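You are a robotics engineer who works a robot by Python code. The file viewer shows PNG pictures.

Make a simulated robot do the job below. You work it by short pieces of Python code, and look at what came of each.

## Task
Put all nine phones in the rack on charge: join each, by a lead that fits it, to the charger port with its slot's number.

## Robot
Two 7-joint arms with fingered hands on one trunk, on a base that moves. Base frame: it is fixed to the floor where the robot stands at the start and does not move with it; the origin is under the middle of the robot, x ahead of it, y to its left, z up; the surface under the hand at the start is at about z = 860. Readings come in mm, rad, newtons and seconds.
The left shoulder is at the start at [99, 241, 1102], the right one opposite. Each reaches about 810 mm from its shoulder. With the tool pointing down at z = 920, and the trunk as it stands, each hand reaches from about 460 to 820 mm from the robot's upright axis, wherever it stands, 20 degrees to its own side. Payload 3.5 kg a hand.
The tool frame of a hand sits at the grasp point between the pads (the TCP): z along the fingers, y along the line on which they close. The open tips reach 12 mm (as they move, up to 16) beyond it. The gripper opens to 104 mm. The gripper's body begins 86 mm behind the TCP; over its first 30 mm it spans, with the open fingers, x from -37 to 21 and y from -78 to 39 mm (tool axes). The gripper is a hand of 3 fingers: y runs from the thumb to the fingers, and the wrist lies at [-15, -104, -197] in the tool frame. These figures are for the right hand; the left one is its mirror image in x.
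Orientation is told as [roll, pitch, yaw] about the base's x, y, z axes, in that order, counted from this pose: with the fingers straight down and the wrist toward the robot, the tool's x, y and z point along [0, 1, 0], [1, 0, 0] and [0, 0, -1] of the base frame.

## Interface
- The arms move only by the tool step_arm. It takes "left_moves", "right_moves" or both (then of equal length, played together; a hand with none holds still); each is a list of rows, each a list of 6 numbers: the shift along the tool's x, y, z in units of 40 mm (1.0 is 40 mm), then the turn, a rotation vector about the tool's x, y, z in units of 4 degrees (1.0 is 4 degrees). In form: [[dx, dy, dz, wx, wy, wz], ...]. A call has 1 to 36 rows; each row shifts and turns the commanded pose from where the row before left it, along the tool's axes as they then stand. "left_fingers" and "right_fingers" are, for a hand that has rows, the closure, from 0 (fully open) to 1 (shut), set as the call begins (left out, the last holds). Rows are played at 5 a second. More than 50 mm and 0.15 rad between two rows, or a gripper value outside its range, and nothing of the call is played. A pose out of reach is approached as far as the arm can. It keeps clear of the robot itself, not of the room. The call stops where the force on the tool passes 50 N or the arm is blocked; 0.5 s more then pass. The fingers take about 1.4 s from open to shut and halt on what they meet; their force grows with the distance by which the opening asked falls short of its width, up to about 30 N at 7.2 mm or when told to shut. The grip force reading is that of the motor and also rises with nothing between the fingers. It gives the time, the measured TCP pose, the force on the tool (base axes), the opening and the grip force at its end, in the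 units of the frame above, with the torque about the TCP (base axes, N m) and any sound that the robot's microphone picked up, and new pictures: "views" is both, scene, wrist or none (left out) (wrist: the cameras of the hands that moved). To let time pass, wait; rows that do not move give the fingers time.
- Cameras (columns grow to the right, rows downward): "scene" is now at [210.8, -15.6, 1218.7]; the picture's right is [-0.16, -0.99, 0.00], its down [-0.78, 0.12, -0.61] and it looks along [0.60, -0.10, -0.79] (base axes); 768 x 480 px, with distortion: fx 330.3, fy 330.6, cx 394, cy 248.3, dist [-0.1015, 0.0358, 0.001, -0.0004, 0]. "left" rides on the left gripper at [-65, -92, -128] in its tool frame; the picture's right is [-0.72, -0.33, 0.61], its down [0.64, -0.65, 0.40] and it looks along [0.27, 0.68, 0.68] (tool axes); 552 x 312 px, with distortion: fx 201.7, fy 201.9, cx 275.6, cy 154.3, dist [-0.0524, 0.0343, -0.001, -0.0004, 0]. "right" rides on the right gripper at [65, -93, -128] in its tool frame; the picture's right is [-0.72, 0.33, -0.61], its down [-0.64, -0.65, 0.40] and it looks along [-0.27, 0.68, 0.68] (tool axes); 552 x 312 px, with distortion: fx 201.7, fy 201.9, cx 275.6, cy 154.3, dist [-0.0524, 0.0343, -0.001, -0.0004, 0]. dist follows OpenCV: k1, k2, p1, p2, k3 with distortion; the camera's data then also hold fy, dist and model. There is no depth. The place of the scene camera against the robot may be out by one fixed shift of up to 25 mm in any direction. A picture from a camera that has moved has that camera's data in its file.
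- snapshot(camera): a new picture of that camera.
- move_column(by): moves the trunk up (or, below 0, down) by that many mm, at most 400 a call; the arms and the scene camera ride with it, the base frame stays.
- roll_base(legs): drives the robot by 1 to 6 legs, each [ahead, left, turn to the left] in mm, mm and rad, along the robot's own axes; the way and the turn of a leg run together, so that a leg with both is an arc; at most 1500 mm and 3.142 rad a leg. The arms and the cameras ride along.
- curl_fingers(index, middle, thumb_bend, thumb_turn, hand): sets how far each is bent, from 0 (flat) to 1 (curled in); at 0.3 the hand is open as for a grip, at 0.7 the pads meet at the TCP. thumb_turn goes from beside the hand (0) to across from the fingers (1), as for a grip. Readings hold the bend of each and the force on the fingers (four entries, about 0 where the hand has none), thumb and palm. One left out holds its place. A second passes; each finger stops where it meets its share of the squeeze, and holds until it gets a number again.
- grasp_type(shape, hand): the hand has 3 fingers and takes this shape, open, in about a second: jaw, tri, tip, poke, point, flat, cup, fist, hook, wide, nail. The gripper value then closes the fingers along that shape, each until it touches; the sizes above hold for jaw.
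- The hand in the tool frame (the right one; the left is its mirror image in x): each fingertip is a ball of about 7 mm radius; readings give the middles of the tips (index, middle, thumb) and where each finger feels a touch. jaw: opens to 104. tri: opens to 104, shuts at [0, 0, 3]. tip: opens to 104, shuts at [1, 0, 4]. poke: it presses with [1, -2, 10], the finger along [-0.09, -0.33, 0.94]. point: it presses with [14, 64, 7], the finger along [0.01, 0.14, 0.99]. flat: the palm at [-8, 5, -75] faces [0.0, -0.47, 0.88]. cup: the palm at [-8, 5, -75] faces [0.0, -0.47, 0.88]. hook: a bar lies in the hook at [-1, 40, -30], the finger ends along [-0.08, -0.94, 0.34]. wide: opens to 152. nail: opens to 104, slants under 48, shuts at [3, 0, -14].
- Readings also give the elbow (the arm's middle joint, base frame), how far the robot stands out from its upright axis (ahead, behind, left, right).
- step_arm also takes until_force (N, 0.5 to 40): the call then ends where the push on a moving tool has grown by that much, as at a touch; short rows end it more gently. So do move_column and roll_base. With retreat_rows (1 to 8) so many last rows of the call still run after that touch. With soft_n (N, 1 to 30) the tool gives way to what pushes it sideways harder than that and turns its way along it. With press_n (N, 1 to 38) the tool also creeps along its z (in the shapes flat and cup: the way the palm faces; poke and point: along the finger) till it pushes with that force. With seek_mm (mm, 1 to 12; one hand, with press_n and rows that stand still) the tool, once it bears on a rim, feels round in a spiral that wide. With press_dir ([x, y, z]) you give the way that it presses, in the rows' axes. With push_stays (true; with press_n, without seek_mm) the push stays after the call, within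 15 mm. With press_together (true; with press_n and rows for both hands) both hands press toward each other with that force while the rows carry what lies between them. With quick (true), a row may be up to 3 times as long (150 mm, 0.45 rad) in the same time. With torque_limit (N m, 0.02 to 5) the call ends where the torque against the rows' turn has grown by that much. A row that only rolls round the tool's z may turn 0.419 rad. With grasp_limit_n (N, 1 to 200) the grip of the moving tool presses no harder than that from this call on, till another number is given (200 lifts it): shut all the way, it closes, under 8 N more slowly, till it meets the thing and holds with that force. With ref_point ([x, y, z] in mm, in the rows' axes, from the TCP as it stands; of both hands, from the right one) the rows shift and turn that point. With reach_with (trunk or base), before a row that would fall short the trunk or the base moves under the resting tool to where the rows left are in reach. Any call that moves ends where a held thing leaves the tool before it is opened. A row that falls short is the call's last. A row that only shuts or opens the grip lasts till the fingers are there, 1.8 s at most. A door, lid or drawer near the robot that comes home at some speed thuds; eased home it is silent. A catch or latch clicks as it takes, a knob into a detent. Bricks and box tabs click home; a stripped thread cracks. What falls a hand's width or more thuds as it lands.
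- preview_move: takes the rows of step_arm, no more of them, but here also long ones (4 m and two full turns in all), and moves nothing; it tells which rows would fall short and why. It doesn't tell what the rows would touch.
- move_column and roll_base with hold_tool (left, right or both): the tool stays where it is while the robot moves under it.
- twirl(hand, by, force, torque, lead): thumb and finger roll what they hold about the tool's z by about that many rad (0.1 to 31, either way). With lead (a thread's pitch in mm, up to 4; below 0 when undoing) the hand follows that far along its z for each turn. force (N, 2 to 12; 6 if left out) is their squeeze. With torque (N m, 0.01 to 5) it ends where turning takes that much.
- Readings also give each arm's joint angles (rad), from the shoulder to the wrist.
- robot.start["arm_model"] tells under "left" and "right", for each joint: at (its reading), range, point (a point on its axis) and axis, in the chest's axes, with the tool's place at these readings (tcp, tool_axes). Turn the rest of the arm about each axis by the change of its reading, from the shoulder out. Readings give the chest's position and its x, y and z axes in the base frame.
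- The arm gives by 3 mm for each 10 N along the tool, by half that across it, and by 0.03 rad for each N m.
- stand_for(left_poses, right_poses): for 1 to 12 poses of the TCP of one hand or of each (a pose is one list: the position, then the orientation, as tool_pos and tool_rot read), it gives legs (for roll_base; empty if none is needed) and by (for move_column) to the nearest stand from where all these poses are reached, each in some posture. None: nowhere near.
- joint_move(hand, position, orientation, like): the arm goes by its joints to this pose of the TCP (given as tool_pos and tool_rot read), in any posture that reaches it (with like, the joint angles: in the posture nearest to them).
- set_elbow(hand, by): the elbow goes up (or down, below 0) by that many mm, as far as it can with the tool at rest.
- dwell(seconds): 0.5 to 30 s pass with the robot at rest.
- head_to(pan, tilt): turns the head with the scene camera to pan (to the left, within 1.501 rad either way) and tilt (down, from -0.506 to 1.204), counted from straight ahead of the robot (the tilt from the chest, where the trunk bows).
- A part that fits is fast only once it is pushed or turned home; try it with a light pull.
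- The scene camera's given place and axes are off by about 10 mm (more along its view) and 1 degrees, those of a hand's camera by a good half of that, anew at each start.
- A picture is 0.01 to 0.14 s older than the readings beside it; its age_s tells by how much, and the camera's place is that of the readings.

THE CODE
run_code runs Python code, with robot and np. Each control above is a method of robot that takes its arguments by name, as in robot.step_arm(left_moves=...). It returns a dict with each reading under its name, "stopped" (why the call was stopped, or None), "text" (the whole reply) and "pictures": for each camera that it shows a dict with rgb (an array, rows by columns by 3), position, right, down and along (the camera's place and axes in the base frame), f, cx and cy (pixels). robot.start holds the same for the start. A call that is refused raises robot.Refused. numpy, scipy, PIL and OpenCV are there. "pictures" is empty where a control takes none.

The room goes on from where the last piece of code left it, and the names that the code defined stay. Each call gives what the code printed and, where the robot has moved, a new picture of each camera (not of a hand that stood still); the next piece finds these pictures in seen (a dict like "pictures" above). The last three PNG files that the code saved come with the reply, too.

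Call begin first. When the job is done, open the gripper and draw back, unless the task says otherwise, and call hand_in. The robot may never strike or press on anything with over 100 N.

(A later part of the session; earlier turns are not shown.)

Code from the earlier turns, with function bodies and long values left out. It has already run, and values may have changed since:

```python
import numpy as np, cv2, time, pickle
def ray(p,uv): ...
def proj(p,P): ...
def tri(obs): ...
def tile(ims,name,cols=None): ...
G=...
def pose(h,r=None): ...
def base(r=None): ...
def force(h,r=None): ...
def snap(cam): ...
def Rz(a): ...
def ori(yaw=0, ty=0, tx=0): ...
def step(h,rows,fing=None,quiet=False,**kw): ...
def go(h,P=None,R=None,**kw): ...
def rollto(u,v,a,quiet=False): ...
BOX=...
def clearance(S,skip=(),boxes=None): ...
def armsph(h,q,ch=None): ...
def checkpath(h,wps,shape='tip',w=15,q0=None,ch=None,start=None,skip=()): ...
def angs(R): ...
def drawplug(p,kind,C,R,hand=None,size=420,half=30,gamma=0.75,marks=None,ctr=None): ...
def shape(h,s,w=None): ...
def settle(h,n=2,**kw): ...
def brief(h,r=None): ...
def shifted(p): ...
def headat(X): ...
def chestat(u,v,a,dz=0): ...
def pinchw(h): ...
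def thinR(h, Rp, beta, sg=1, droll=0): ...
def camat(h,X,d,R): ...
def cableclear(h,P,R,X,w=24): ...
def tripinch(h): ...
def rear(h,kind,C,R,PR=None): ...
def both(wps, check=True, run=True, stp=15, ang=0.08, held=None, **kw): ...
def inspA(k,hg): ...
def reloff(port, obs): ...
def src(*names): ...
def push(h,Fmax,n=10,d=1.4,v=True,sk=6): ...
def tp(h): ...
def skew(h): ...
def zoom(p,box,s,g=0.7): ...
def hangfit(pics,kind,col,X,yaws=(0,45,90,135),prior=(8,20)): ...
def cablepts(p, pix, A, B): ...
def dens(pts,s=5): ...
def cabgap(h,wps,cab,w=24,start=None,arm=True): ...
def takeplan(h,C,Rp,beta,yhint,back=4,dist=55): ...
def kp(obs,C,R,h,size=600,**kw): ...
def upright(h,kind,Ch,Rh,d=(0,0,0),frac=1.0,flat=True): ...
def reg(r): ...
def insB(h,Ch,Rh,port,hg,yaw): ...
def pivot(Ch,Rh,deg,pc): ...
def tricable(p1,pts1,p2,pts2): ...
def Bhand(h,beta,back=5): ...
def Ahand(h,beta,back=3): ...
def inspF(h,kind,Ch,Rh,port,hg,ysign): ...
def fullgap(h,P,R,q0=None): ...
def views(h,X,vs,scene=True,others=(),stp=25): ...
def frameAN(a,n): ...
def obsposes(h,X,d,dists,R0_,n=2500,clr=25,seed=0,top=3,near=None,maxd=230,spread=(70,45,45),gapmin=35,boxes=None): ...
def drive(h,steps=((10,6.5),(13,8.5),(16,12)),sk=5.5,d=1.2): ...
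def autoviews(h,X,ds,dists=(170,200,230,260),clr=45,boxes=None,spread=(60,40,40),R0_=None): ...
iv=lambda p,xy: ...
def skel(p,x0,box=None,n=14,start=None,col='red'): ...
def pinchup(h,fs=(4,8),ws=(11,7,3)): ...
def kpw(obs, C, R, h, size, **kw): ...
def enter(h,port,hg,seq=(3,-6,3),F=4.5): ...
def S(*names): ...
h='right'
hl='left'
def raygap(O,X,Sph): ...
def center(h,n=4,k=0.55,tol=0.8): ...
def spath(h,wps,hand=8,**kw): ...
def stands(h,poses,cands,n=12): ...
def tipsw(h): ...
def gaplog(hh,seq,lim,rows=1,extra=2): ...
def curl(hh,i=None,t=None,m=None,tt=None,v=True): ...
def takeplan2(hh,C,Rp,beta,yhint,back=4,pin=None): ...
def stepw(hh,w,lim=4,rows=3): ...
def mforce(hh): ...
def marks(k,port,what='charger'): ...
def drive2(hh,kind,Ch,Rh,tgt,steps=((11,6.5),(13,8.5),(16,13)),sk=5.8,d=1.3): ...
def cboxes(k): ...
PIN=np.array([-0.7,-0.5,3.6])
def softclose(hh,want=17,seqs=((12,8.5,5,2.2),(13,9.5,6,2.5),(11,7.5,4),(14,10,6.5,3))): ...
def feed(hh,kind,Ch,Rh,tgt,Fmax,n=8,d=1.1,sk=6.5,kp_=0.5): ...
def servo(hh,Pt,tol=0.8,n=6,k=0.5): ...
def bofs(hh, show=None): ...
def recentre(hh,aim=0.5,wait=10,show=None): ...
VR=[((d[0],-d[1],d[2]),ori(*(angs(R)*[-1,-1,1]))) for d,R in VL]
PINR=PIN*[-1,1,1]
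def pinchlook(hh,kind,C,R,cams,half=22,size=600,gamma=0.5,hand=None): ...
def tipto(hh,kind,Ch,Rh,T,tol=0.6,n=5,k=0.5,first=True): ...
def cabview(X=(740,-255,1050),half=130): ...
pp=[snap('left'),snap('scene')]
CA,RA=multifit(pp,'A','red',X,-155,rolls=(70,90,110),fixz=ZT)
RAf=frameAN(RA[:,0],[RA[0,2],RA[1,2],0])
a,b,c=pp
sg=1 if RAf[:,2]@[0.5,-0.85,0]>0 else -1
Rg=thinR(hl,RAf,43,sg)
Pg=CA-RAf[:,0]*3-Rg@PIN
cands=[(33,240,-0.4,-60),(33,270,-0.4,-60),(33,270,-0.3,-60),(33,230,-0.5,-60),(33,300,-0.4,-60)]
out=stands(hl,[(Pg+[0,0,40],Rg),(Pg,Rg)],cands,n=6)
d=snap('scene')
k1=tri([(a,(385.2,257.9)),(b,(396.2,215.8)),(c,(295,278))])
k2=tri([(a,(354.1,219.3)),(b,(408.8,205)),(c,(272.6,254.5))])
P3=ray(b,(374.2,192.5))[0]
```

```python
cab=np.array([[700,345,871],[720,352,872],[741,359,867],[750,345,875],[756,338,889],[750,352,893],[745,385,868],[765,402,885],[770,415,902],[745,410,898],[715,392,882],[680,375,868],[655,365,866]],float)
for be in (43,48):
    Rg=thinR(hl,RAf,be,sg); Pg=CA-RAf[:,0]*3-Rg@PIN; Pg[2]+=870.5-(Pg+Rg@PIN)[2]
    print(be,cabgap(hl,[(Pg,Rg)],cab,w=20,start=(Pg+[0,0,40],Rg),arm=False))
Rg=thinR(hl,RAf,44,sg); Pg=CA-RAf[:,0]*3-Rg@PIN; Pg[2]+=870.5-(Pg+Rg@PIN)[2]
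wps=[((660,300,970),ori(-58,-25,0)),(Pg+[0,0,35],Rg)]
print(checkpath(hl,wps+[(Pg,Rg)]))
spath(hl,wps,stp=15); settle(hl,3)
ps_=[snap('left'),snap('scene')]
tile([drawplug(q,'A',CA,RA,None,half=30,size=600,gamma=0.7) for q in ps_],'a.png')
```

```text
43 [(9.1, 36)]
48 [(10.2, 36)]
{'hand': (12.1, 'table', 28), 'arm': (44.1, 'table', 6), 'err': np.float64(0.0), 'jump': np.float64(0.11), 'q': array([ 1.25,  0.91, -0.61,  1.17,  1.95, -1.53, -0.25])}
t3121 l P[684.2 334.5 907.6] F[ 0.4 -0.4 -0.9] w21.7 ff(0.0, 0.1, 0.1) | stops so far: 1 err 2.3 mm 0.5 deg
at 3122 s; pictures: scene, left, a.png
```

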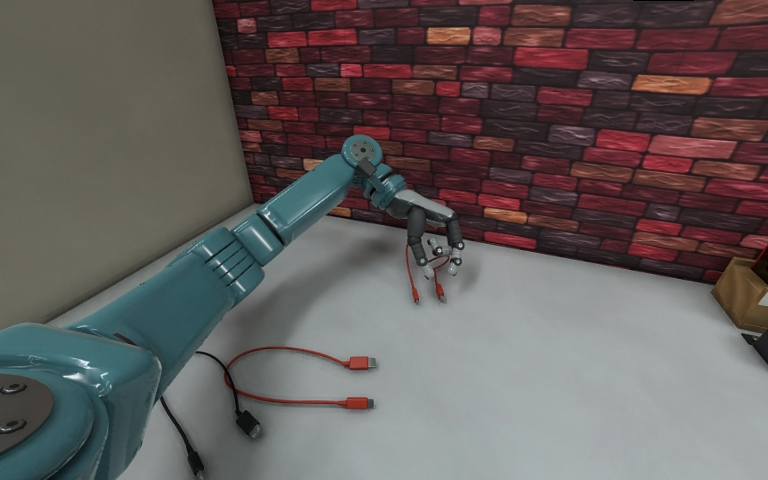

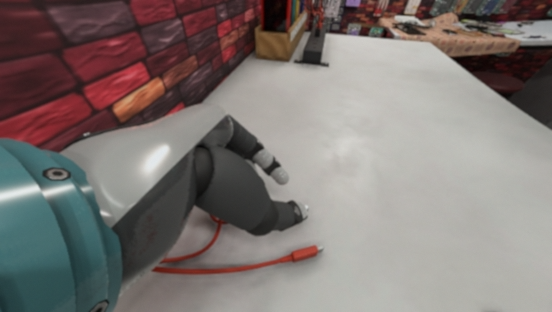

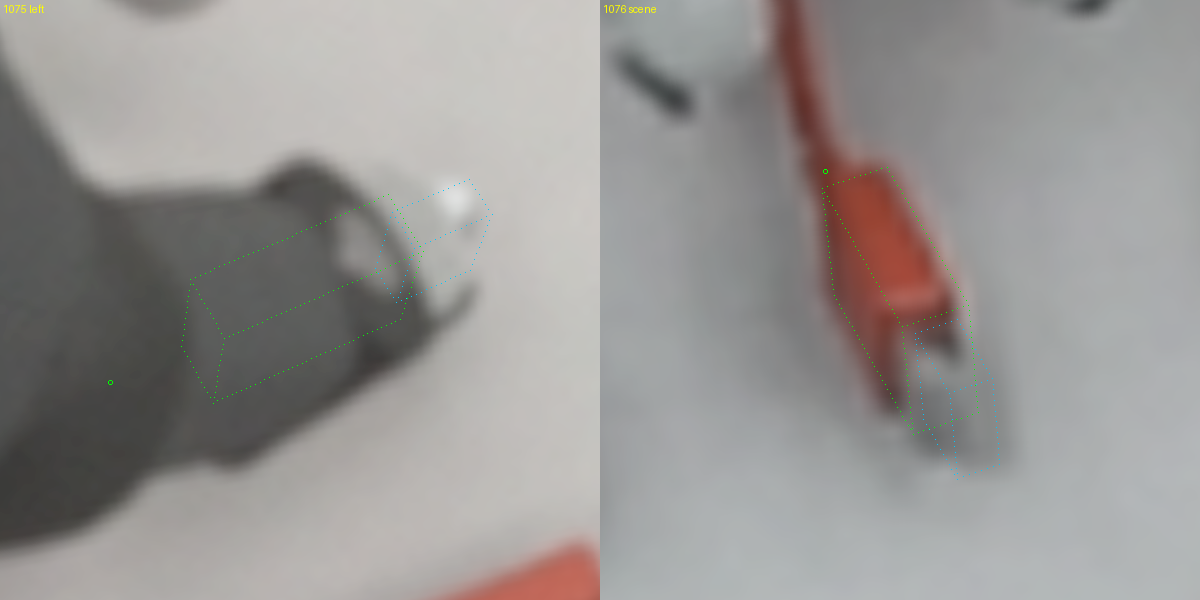

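```python
Pg=Pg+[0.3,1.0,0]
go(hl,Pg+[0,0,6],Rg,stp=5,until_force=2.5); settle(hl,3)
ps_=pinchlook(hl,'A',CA,RA,('left','scene'),half=26,gamma=0.7)
```

```text
t3124 l P[683.8 338.8 877.6] F[ 0.4  0.6 -0.1] w21.7 ff(0.1, 0.0, 0.0) | stops so far: 1 err 1.5 mm 0.3 deg
[[  0.4  18.2   4.2]
 [  0.2 -18.6   4.4]]
at 3124 s; pictures: scene, left, a.png
```

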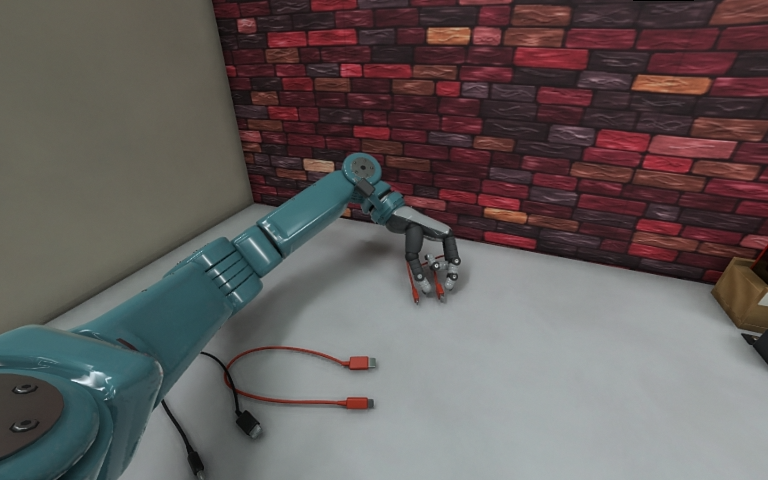

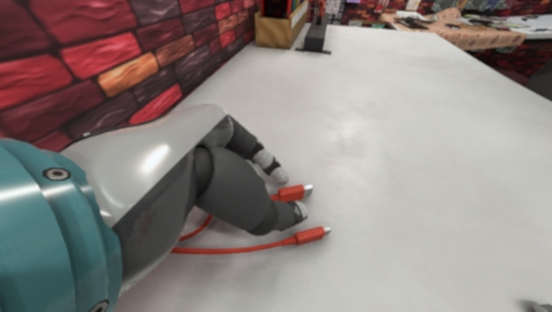

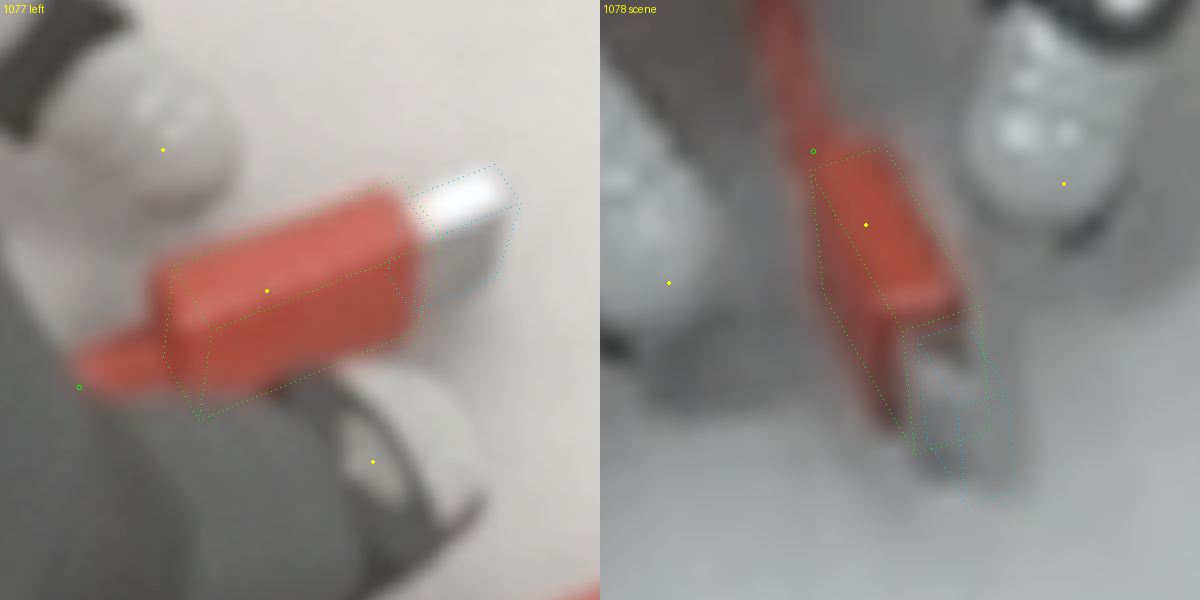

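```python
Pt=Pg+[0.6,0.2,-0.5]
go(hl,Pt+[0,0,1],Rg,stp=2,until_force=2.5); settle(hl,3); servo(hl,Pt,tol=0.8,k=0.4,n=4); print(brief(hl),G.r.get(hl+'_touch'))
stepw(hl,13)
ok=softclose(hl,seqs=((9,5.5,2.2),)); print(ok,force(hl))
ps_=pinchlook(hl,'A',CA,RA,('left','scene'),half=26,gamma=0.7)
```

```text
t3125 l P[684.2 338.2 873.8] F[-0.3 -0.3  0.7] w21.7 ff(0.0, 0.0, 0.1) | stops so far: 1 err 0.7 mm 0.5 deg
servo 1 [-0.   0.2  0. ]
t3127 l P[684.5 338.1 872.2] F[0.1 0.  0.5] w21.7 ff(0.1, 0.0, 0.1) | stops so far: 1 None
w 13 gap 30.1 [-1.  14.7  4.1] [  0.1 -15.4   3.2] 11.4 [0.0, 0.0] None
w 9 gap 20.2 [-0.2 10.6  2.2] [ 0.3 -9.6  2.1] 11.3 [2.1, 2.1] [[-0.5, 3.2, 3.3], None, [-1.3, -3.9, 1.9]]
True [ 0.04 -0.51  0.1 ]
[[-0.2 10.6  2.2]
 [ 0.3 -9.6  2.1]]
at 3129 s; pictures: scene, left, a.png
```

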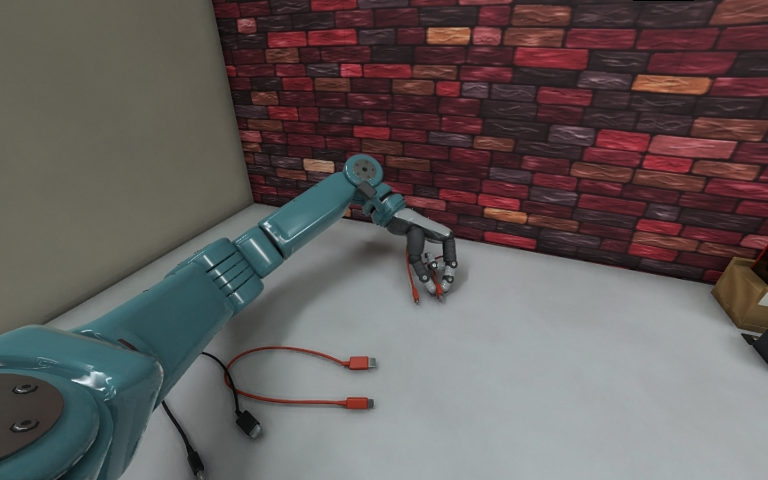

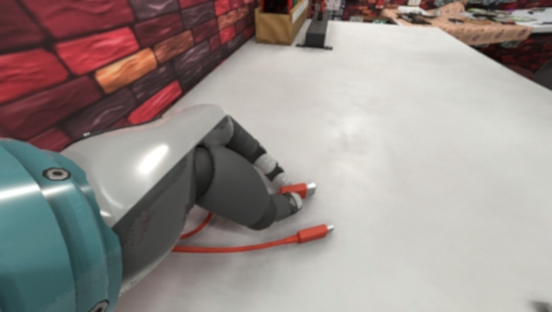

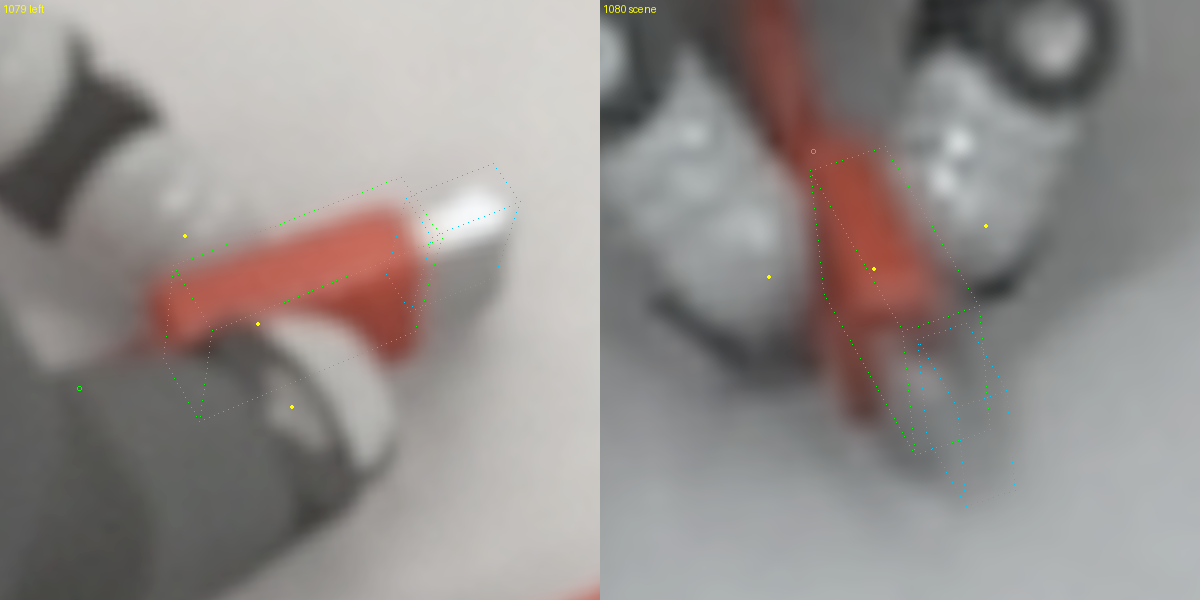

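```python
stepw(hl,0,4); stepw(hl,0,7); stepw(hl,0,10)
P,R=pose(hl); CAh=R.T@(CA+[0.5,2.2,-1.2]-P); RAh=R.T@RAf; print(CAh,RAh.T.round(2))
go(hl,P+[0,0,30],stp=6,until_force=4)
wps=[((670,325,980),ori(-52,-35,0)),((630,290,1080),ori(-45,-28,0)),((580,240,1190),ori(-38,-22,-8))]
print(checkpath(hl,wps)); spath(hl,wps,stp=12); tp(hl)
reg(robot.move_column(by=60)); rollto(20,275,-0.4,quiet=True); rollto(20,275,0,quiet=True); rollto(-30,150,0); print(brief(hl),angs(pose(hl)[1]))
headat((520,150,1080))
```

```text
w 0 gap 20.2 [-0.2 10.6  2.2] [ 0.3 -9.6  2.1] 11.3 [2.0, 2.0] [[-0.2, 3.4, 3.2], None, [-0.9, -3.9, 2.5]]
w 0 gap 18.2 [-1.2  8.6  3.6] [ 0.3 -9.6  2.1] 7.7 [4.9, 4.8] [[-1.0, 3.9, 3.3], None, [-1.5, -4.0, 2.7]]
w 0 gap 18.2 [-1.2  8.6  3.6] [-1.2 -9.6  2.3] 7.7 [8.1, 8.1] [[-0.9, 4.7, 2.9], None, [-0.4, -3.6, 3.6]]
[-1.88 -1.41  6.65] [[-0.7  -0.    0.71]
 [-0.71 -0.   -0.7 ]
 [ 0.   -1.    0.  ]]
t3133 l P[686.3 339.1 903.2] F[ 1.   0.1 -0.1] w7.7 ff(8.1, 0.0, 8.0) | stops so far: 1 err 2.3 mm 0.1 deg
{'hand': (61.8, 'table', 28), 'arm': (58.7, 'table', 6), 'err': np.float64(0.0), 'jump': np.float64(0.09), 'q': array([ 2.06,  0.75, -0.68,  1.72,  1.56, -1.77,  0.9 ])}
t3139 l P[ 579.1  239.9 1189. ] F[-0.6  0.2 -0.9] w5.9 ff(8.0, 0.0, 8.0) | stops so far: 1 err 1.3 mm 0.4 deg
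left tip [0.69, 1.0, 0.68, 1.0] [[-1.2, 8.6, 3.6], [9.0, -2.7, -58.0], [0.3, -8.8, 2.6]] 5.9 [8.0, 8.0] [[-1.2, 4.5, 3.1], None, [-1.1, -1.8, 3.9]]
base [-29.43 147.93  -0.01] None
t3147 l P[ 483.   319.6 1249.7] F[-0.2 -0.5 -0.1] w5.9 ff(7.9, 0.1, 7.9) | stops so far: 1 [-16.15 -22.03  -8.04]
at 3150 s; pictures: scene, right, left
```

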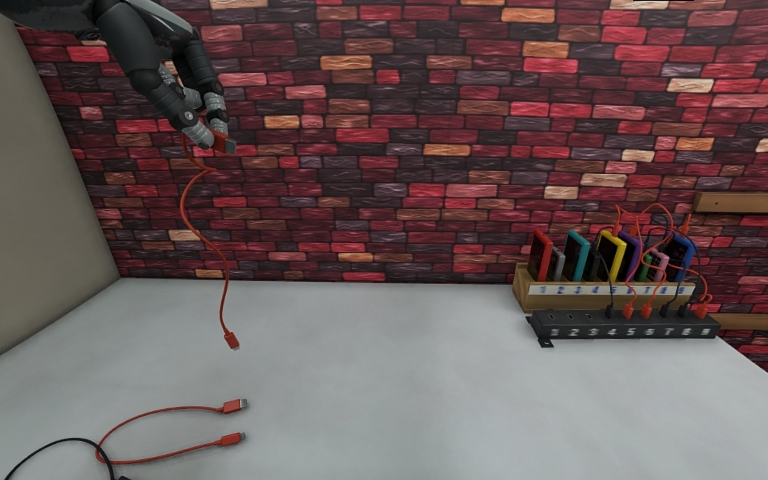

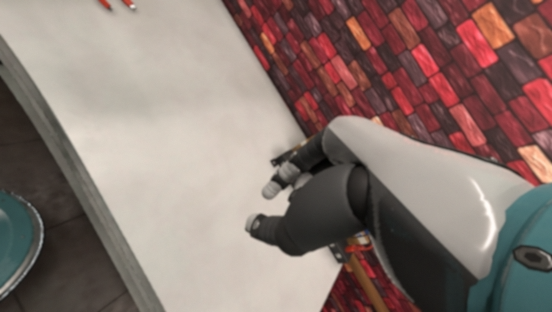

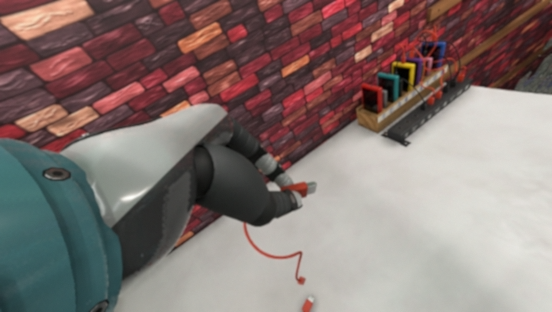

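```python
spath(hl,[((510,115,1245),ori(-16,-22,-8))],stp=12)
rollto(-40,-120,0); headat((510,-150,1060)); reg(robot.dwell(seconds=8))
p=snap('scene'); pl=snap('left'); print(brief(hl))
```

```text
t3155 l P[ 510.4  115.5 1244.7] F[ 0.3 -0.4  0. ] w6.0 ff(8.3, 0.0, 8.3) | stops so far: 1 err 0.7 mm 0.2 deg
base [ -37.93 -118.96   -0.01] None
t3167 l P[ 500.1 -147.  1244.3] F[ 0.3 -0.1 -0.1] w7.6 ff(7.6, 0.1, 7.7) | stops so far: 1
at 3167 s; pictures: scene, right, left
```

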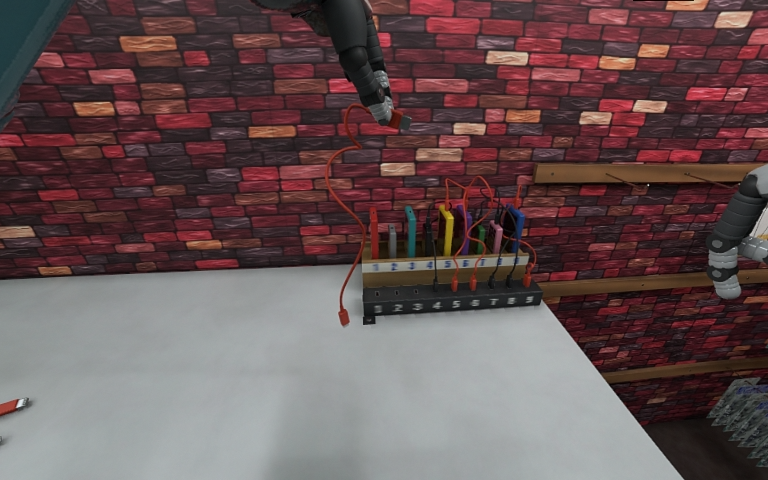

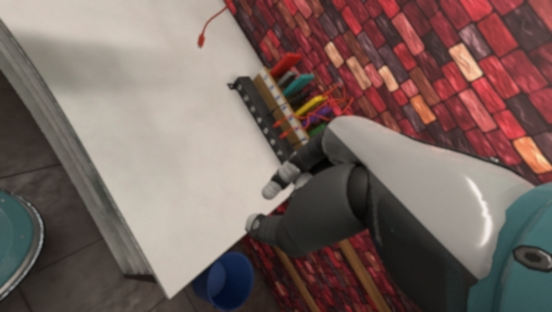

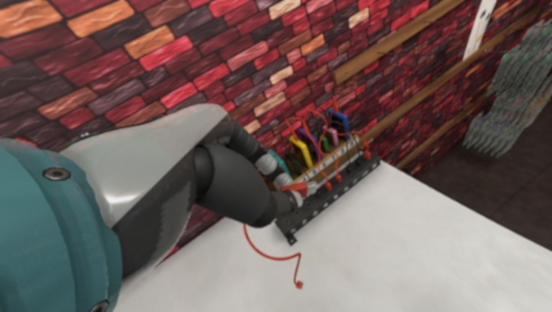

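```python
pr=snap('right')
X,e=tri([(p,(344,317)),(pl,(299,285)),(pr,(201,41))]); print(X,e)
shape(h,'tip',22)
spath(h,[((470,-290,1030),ori(30,0,0))],stp=20)
pp=views(h,X,VR)
CC,RC=hangfit(pp,'C','red',X)
tile([drawplug(shifted(q),'C',CC,RC,None,half=28,size=560,gamma=0.7) for q in pp],'a.png')
tile([zoom(pp[0],(0,0,552,312),1.5),zoom(pp[2],(0,0,552,312),1.5)],'b.png')
```

```text
[524.43 -92.85 985.78] [array([-0.2,  0.7]), array([ 0.2, -1.1]), array([-0.4, -0.5])]
t3171 r P[ 469.3 -288.3 1031.3] F[-0.9 -0.  -0.3] w22.7 ff(0.1, 0.0, 0.1) | stops so far: 1 err 2.2 mm 0.1 deg
view [ 572. -189.  944.] cable 82.1 gap (90.9, np.float64(0.2)) (81.4, 'table', 28) 0.0 True
view [ 492. -158.  938.] cable 38.8 gap (56.2, np.float64(0.1)) (71.9, 'table', 28) 0.0 False
hang [523.4 -93.1 989.5] axis [ 0.11 -0.1  -0.99] normal [0.92 0.4  0.06] nyaw 23 cost 100
at 3176 s; pictures: scene, right, a.png, b.png
```

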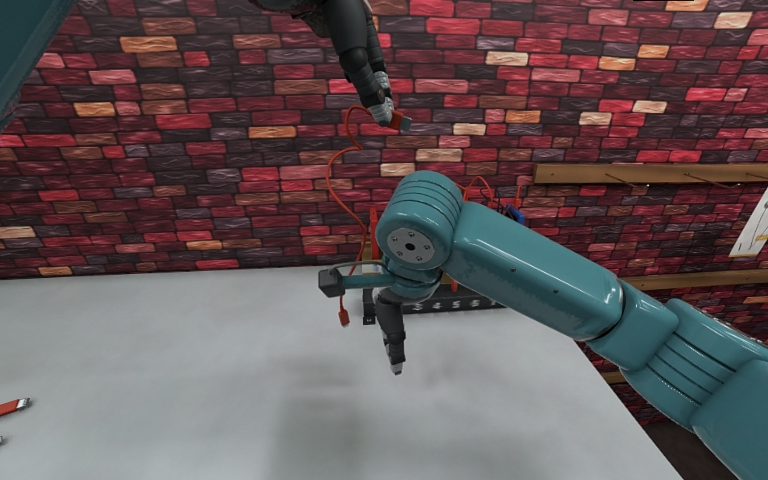

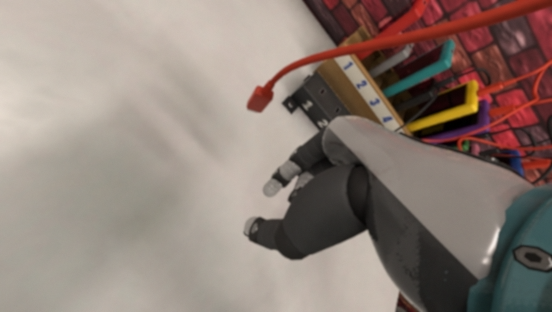

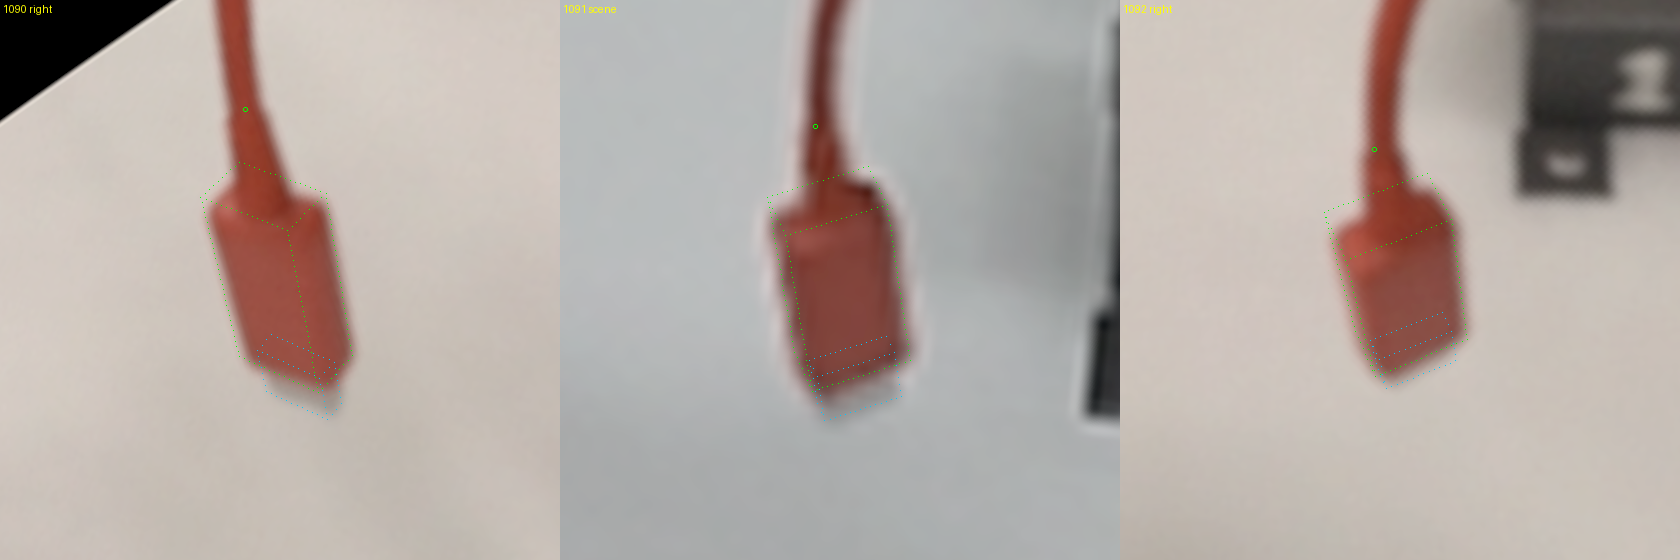

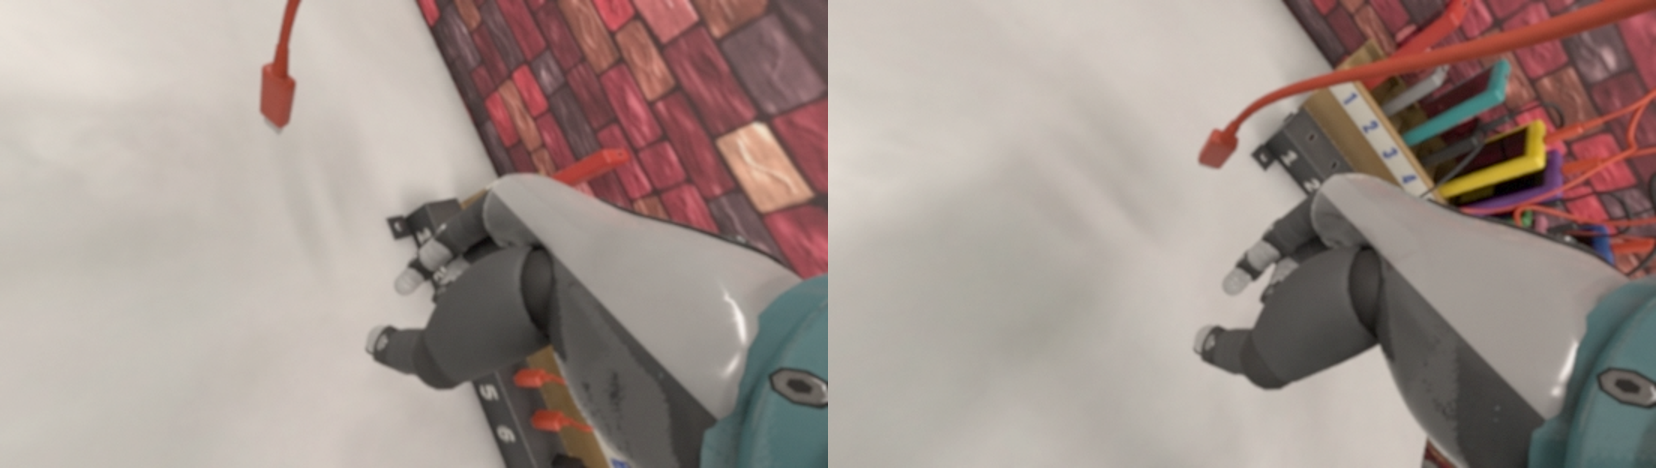

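```python
spath(h,[((470,-260,960),ori(30,0,5))],stp=15)
P,R=pose(hl); wps=[((525,-152,1245),Rz(20)@R),((535,-158,1245),Rz(40)@R)]
print(checkpath(hl,wps)); spath(hl,wps,stp=4,ang=0.04); reg(robot.dwell(seconds=9))
X=pose(hl)[0]+Rz(40)@(CC-P); print(X)
VR2=[((-35,-100,95),ori(45,0,0)),((-105,-50,95),ori(22,0,5))]
pp=views(h,X,VR2)
CC,RC=hangfit(pp,'C','red',X,yaws=(45,90))
tile([drawplug(shifted(q),'C',CC,RC,None,half=24,size=560,gamma=0.7) for q in pp],'a.png')
tile([zoom(pp[0],(0,0,552,312),1.5),zoom(pp[2],(0,0,552,312),1.5)],'b.png')
```

```text
t3178 r P[ 469.8 -259.5  958.3] F[ 0.  -0.4 -0.3] w22.7 ff(0.0, 0.0, 0.0) | stops so far: 1 err 1.8 mm 0.3 deg
{'hand': (304.2, 'phones', 28), 'arm': (258.7, 'table', 2), 'err': np.float64(0.0), 'jump': np.float64(0.1), 'q': array([ 2.24, -0.02, -1.1 ,  1.2 ,  0.98, -1.87,  1.6 ])}
t3183 l P[ 535.  -157.7 1245.1] F[1.  1.  0.3] w6.8 ff(8.4, 0.0, 8.4) | stops so far: 1 err 0.4 mm 0.2 deg
[ 518.32 -101.69  990.5 ]
view [ 590. -187.  950.] cable 87.1 gap (96.7, np.float64(0.2)) (88.3, 'charger', 28) 0.0 True
view [ 506. -184.  944.] cable 49.0 gap (90.3, np.float64(0.0)) (81.1, 'table', 28) 0.0 True
hang [ 515.6 -101.3  990.4] axis [ 0.14  0.03 -0.99] normal [0.19 0.98 0.05] nyaw 79 cost 154
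at 3196 s; pictures: scene, right, left, a.png, b.png
```

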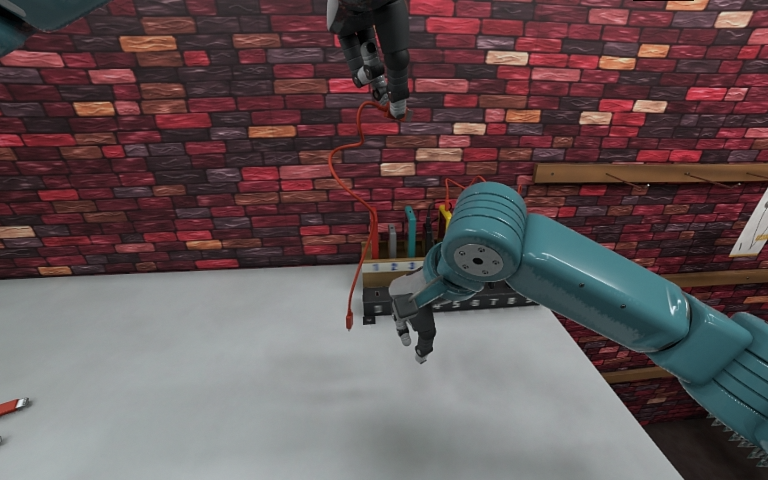

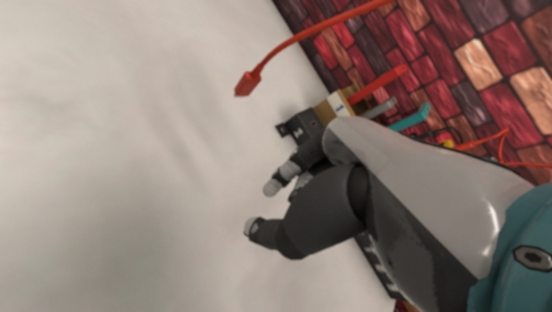

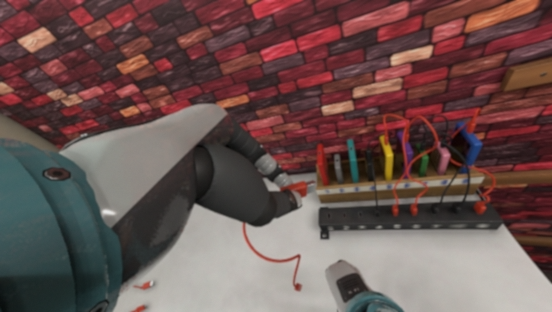

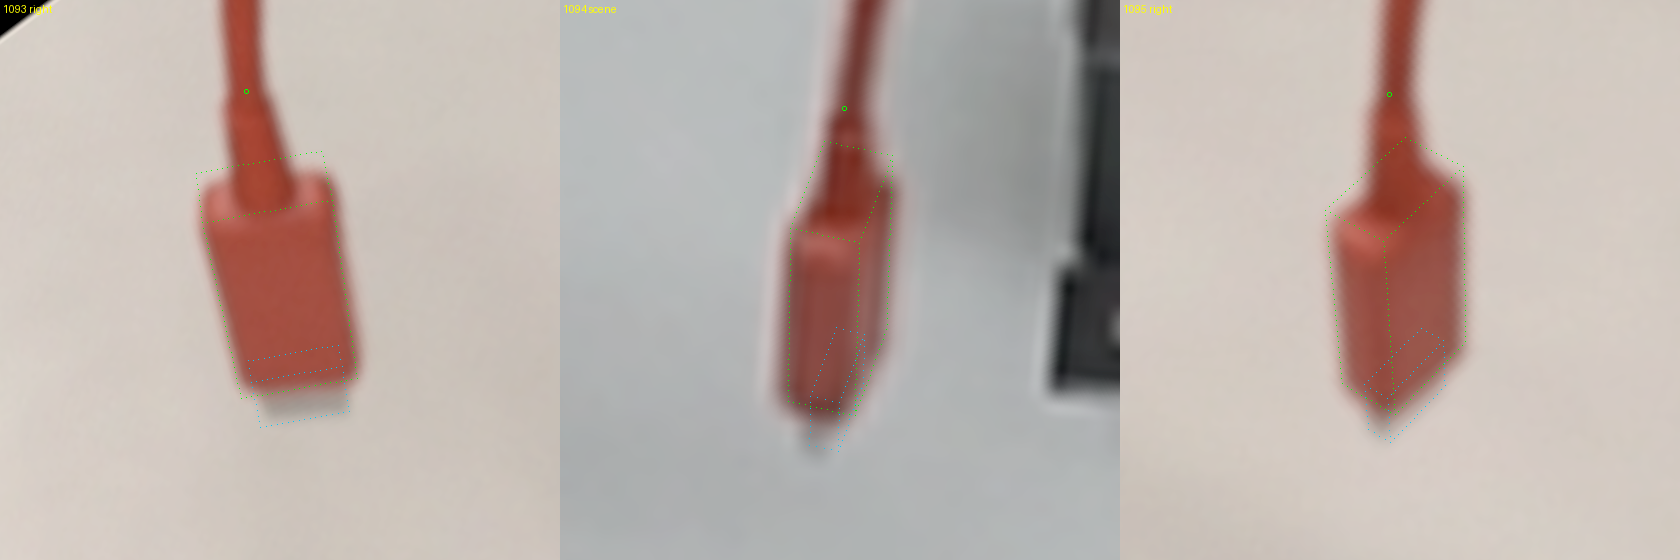

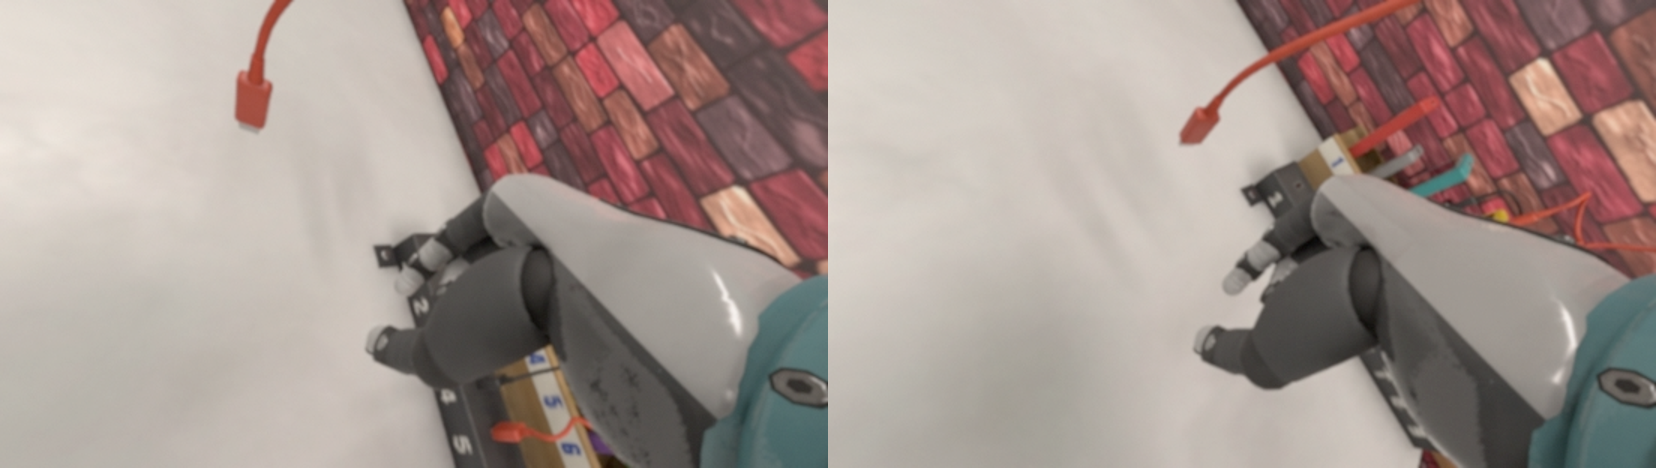

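```python
pl=snap('left'); p=pp[1]
cab=tricable(p,[(352,290),(360,265),(370,240),(376,215),(360,198),(333,172),(331,155)],pl,[(298,284),(296,277),(297,268),(299,255),(287,258),(268,257),(252,245),(245,228)]); print(cab.round(0))
CC=CC+[0.1,0,-0.9]; RC=Rz(-2)@RC
Pg,Rg,ap=takeplan2(h,CC,RC,35,(0,1,0),3.5,PINR); print(Pg,angs(Rg),ap)
wps=[((450,-150,975),ori(55,-25,0)),(Pg-ap*60,Rg),(Pg-ap*20,Rg)]
print(cabgap(h,wps+[(Pg,Rg)],cab[:,:3]),checkpath(h,wps+[(Pg,Rg)]),fullgap(h,Pg,Rg))
if min(g[0] for g in cabgap(h,wps,cab[:,:3]))>10:
    spath(h,wps[:2],stp=14); spath(h,wps[2:],stp=7); settle(h,3)
    ps_=pinchlook(h,'C',CC,RC,('right','scene'),half=28,gamma=0.7)
```

```text
[[ 535. -106. 1022.    0.]
 [ 531. -118. 1062.    0.]
 [ 505. -132. 1109.    0.]
 [ 521. -139. 1132.    0.]
 [ 509. -123. 1157.    0.]
 [ 520.  -95. 1183.    0.]
 [ 525.  -95. 1199.    3.]]
[ 513.44 -100.58  996.08] [ 74.31 -42.43  -4.12] [ 0.99 -0.17  0.  ]
[(30.3, 6), (64.9, 40), (44.2, 47), (31.0, 47)] {'hand': (87.6, 'table', 28), 'arm': (138.2, 'table', 6), 'err': np.float64(0.0), 'jump': np.float64(0.07), 'q': array([ 1.67,  0.39, -1.31,  1.99,  0.77, -1.21,  0.03])} (124.5, np.float64(0.0))
t3199 r P[455.9 -88.4 996.6] F[ 0.5  0.8 -0.6] w23.0 ff(0.0, 0.0, 0.1) | stops so far: 1 err 2.8 mm 0.7 deg
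t3201 r P[494.  -96.7 995.3] F[0.  0.2 0.6] w23.0 ff(0.0, 0.0, 0.1) | stops so far: 1 err 1.0 mm 0.3 deg
[[  0.   17.8   3.4]
 [  0.  -18.7   3.6]]
at 3201 s; pictures: scene, right, a.png
```

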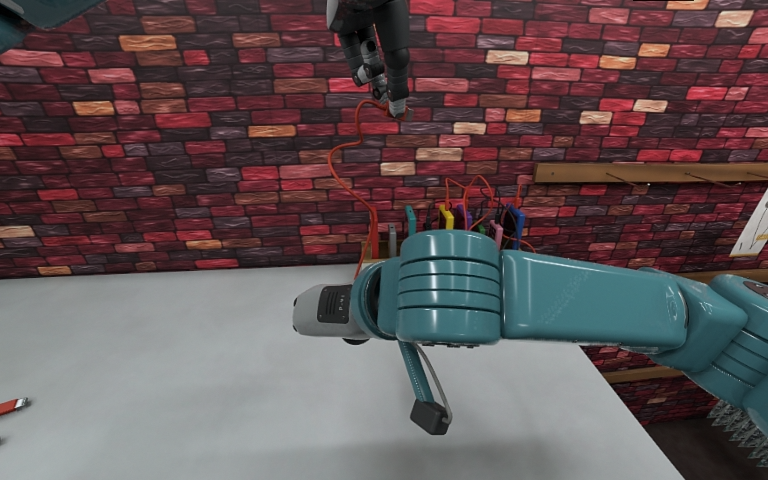

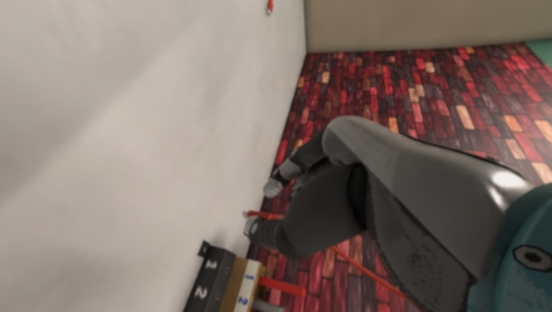

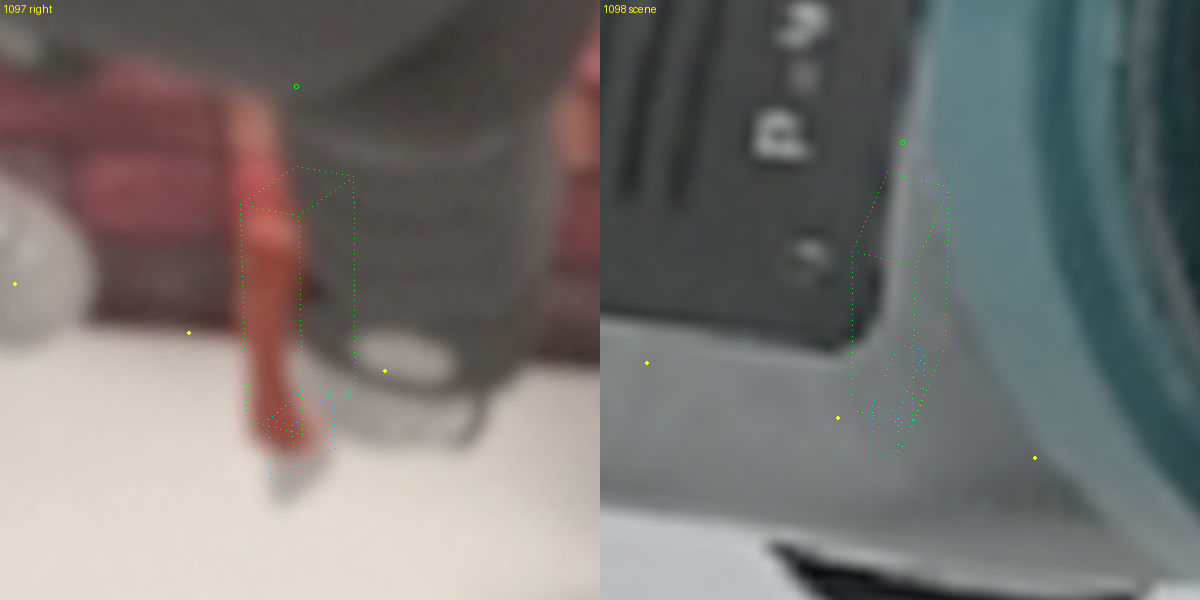

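```python
CC=CC+[-0.3,0,-1.6]; Pt=Pg+[-0.3,0,-1.6]
go(h,Pt,Rg,stp=4); settle(h,3); servo(h,Pt,tol=0.7,k=0.4,n=5)
ps_=pinchlook(h,'C',CC,RC,('right','left'),half=22,gamma=0.7)
```

```text
t3203 r P[ 514.3 -102.7  995.1] F[-0.1  0.2  0.9] w23.0 ff(0.0, 0.1, 0.0) | stops so far: 1 err 2.5 mm 0.2 deg
servo 4 [0.2 0.9 0.2]
[[  0.   17.8   3.4]
 [  0.  -18.7   3.6]]
at 3208 s; pictures: scene, right, a.png
```

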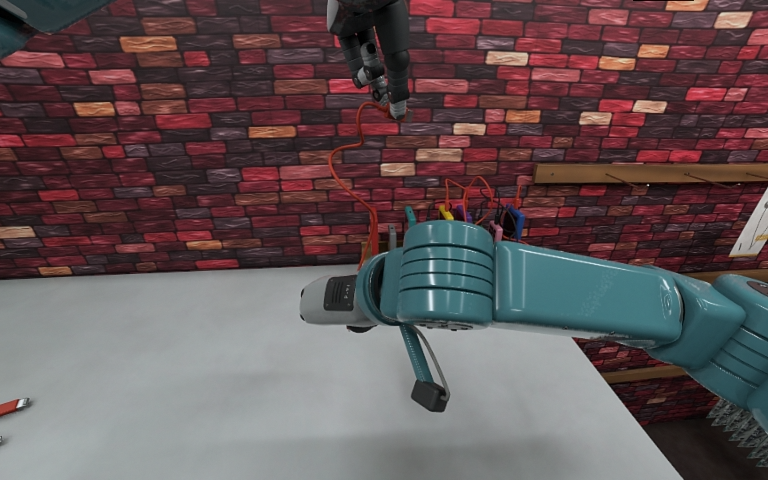

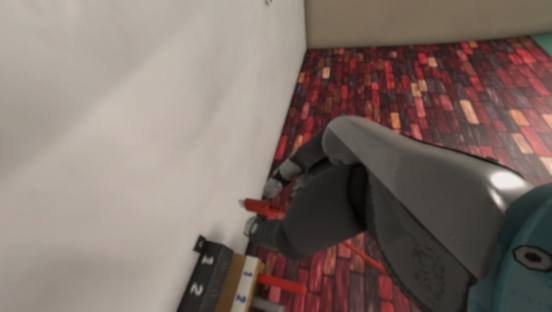

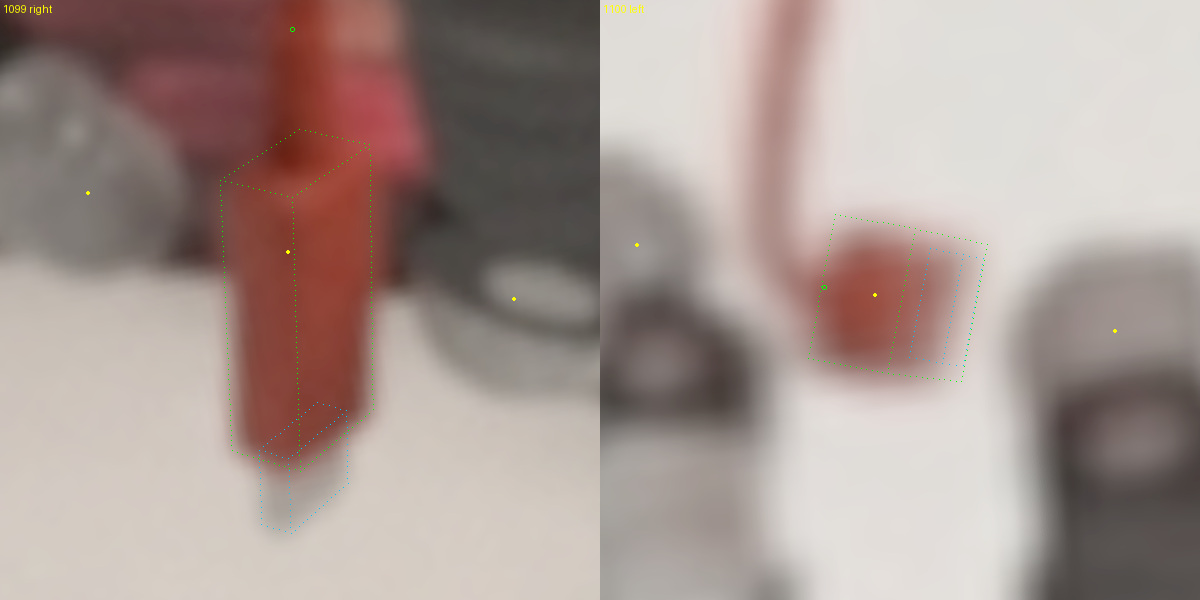

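```python
stepw(h,13)
ok=softclose(h,seqs=((9,5.5,2.2),)); print(ok)
ps_=pinchlook(h,'C',CC,RC,('right','left'),half=22,gamma=0.7)
```

```text
w 13 gap 26.5 [ 1.3 13.1  4.3] [  0.3 -13.4   3.3] 12.5 [0.0, 0.0] None
w 9 gap 22.5 [ 0.4 10.4  3.9] [ -1.  -12.1   2.6] 8.5 [0.0, 0.0] None
w 5.5 gap 20.6 [1.5 9.6 4.4] [ -0.4 -11.    2.7] 7.5 [0.1, 0.1] None
w 2.2 gap 16.9 [1.5 8.1 3.1] [-0.5 -8.8  2.6] 3.9 [0.0, 0.0] None
False
[[ 1.5  8.1  3.1]
 [-0.5 -8.8  2.6]]
at 3215 s; pictures: scene, right, a.png
```

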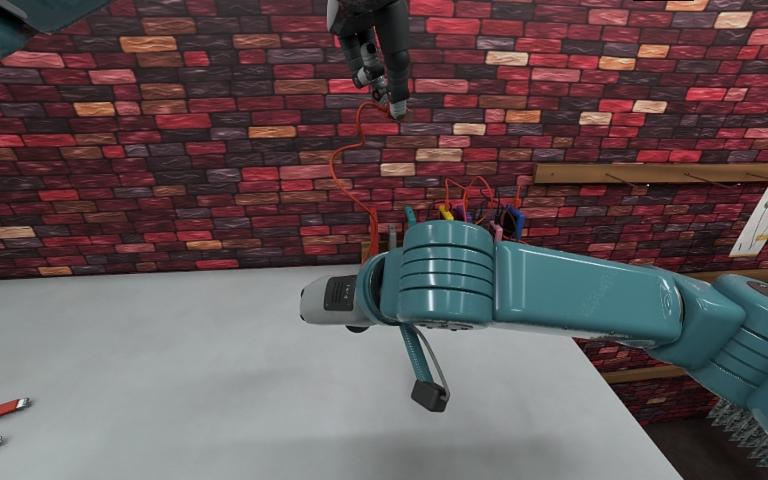

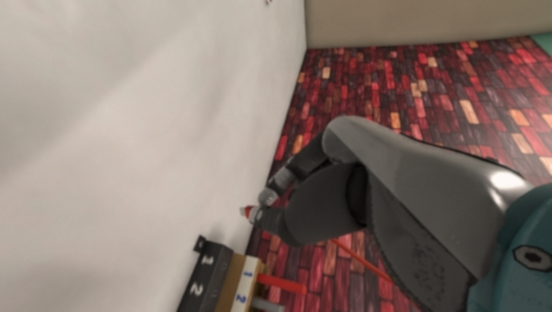

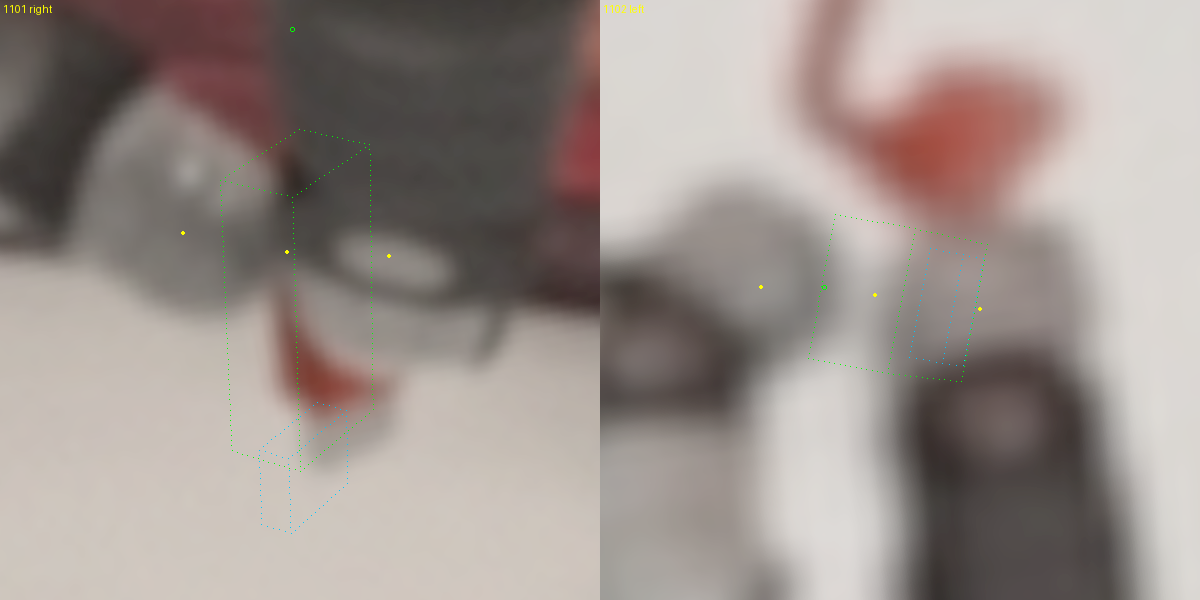

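```python
step(h,[[0]*6]*3,fing=1-22/103.,quiet=True); reg(robot.dwell(seconds=14))
ps_=pinchlook(h,'C',CC,RC,('right','left'),half=22,gamma=0.7)
```

```text
[[  0.   18.1   4.2]
 [ -0.1 -18.6   3.2]]
at 3234 s; pictures: scene, right, a.png
```

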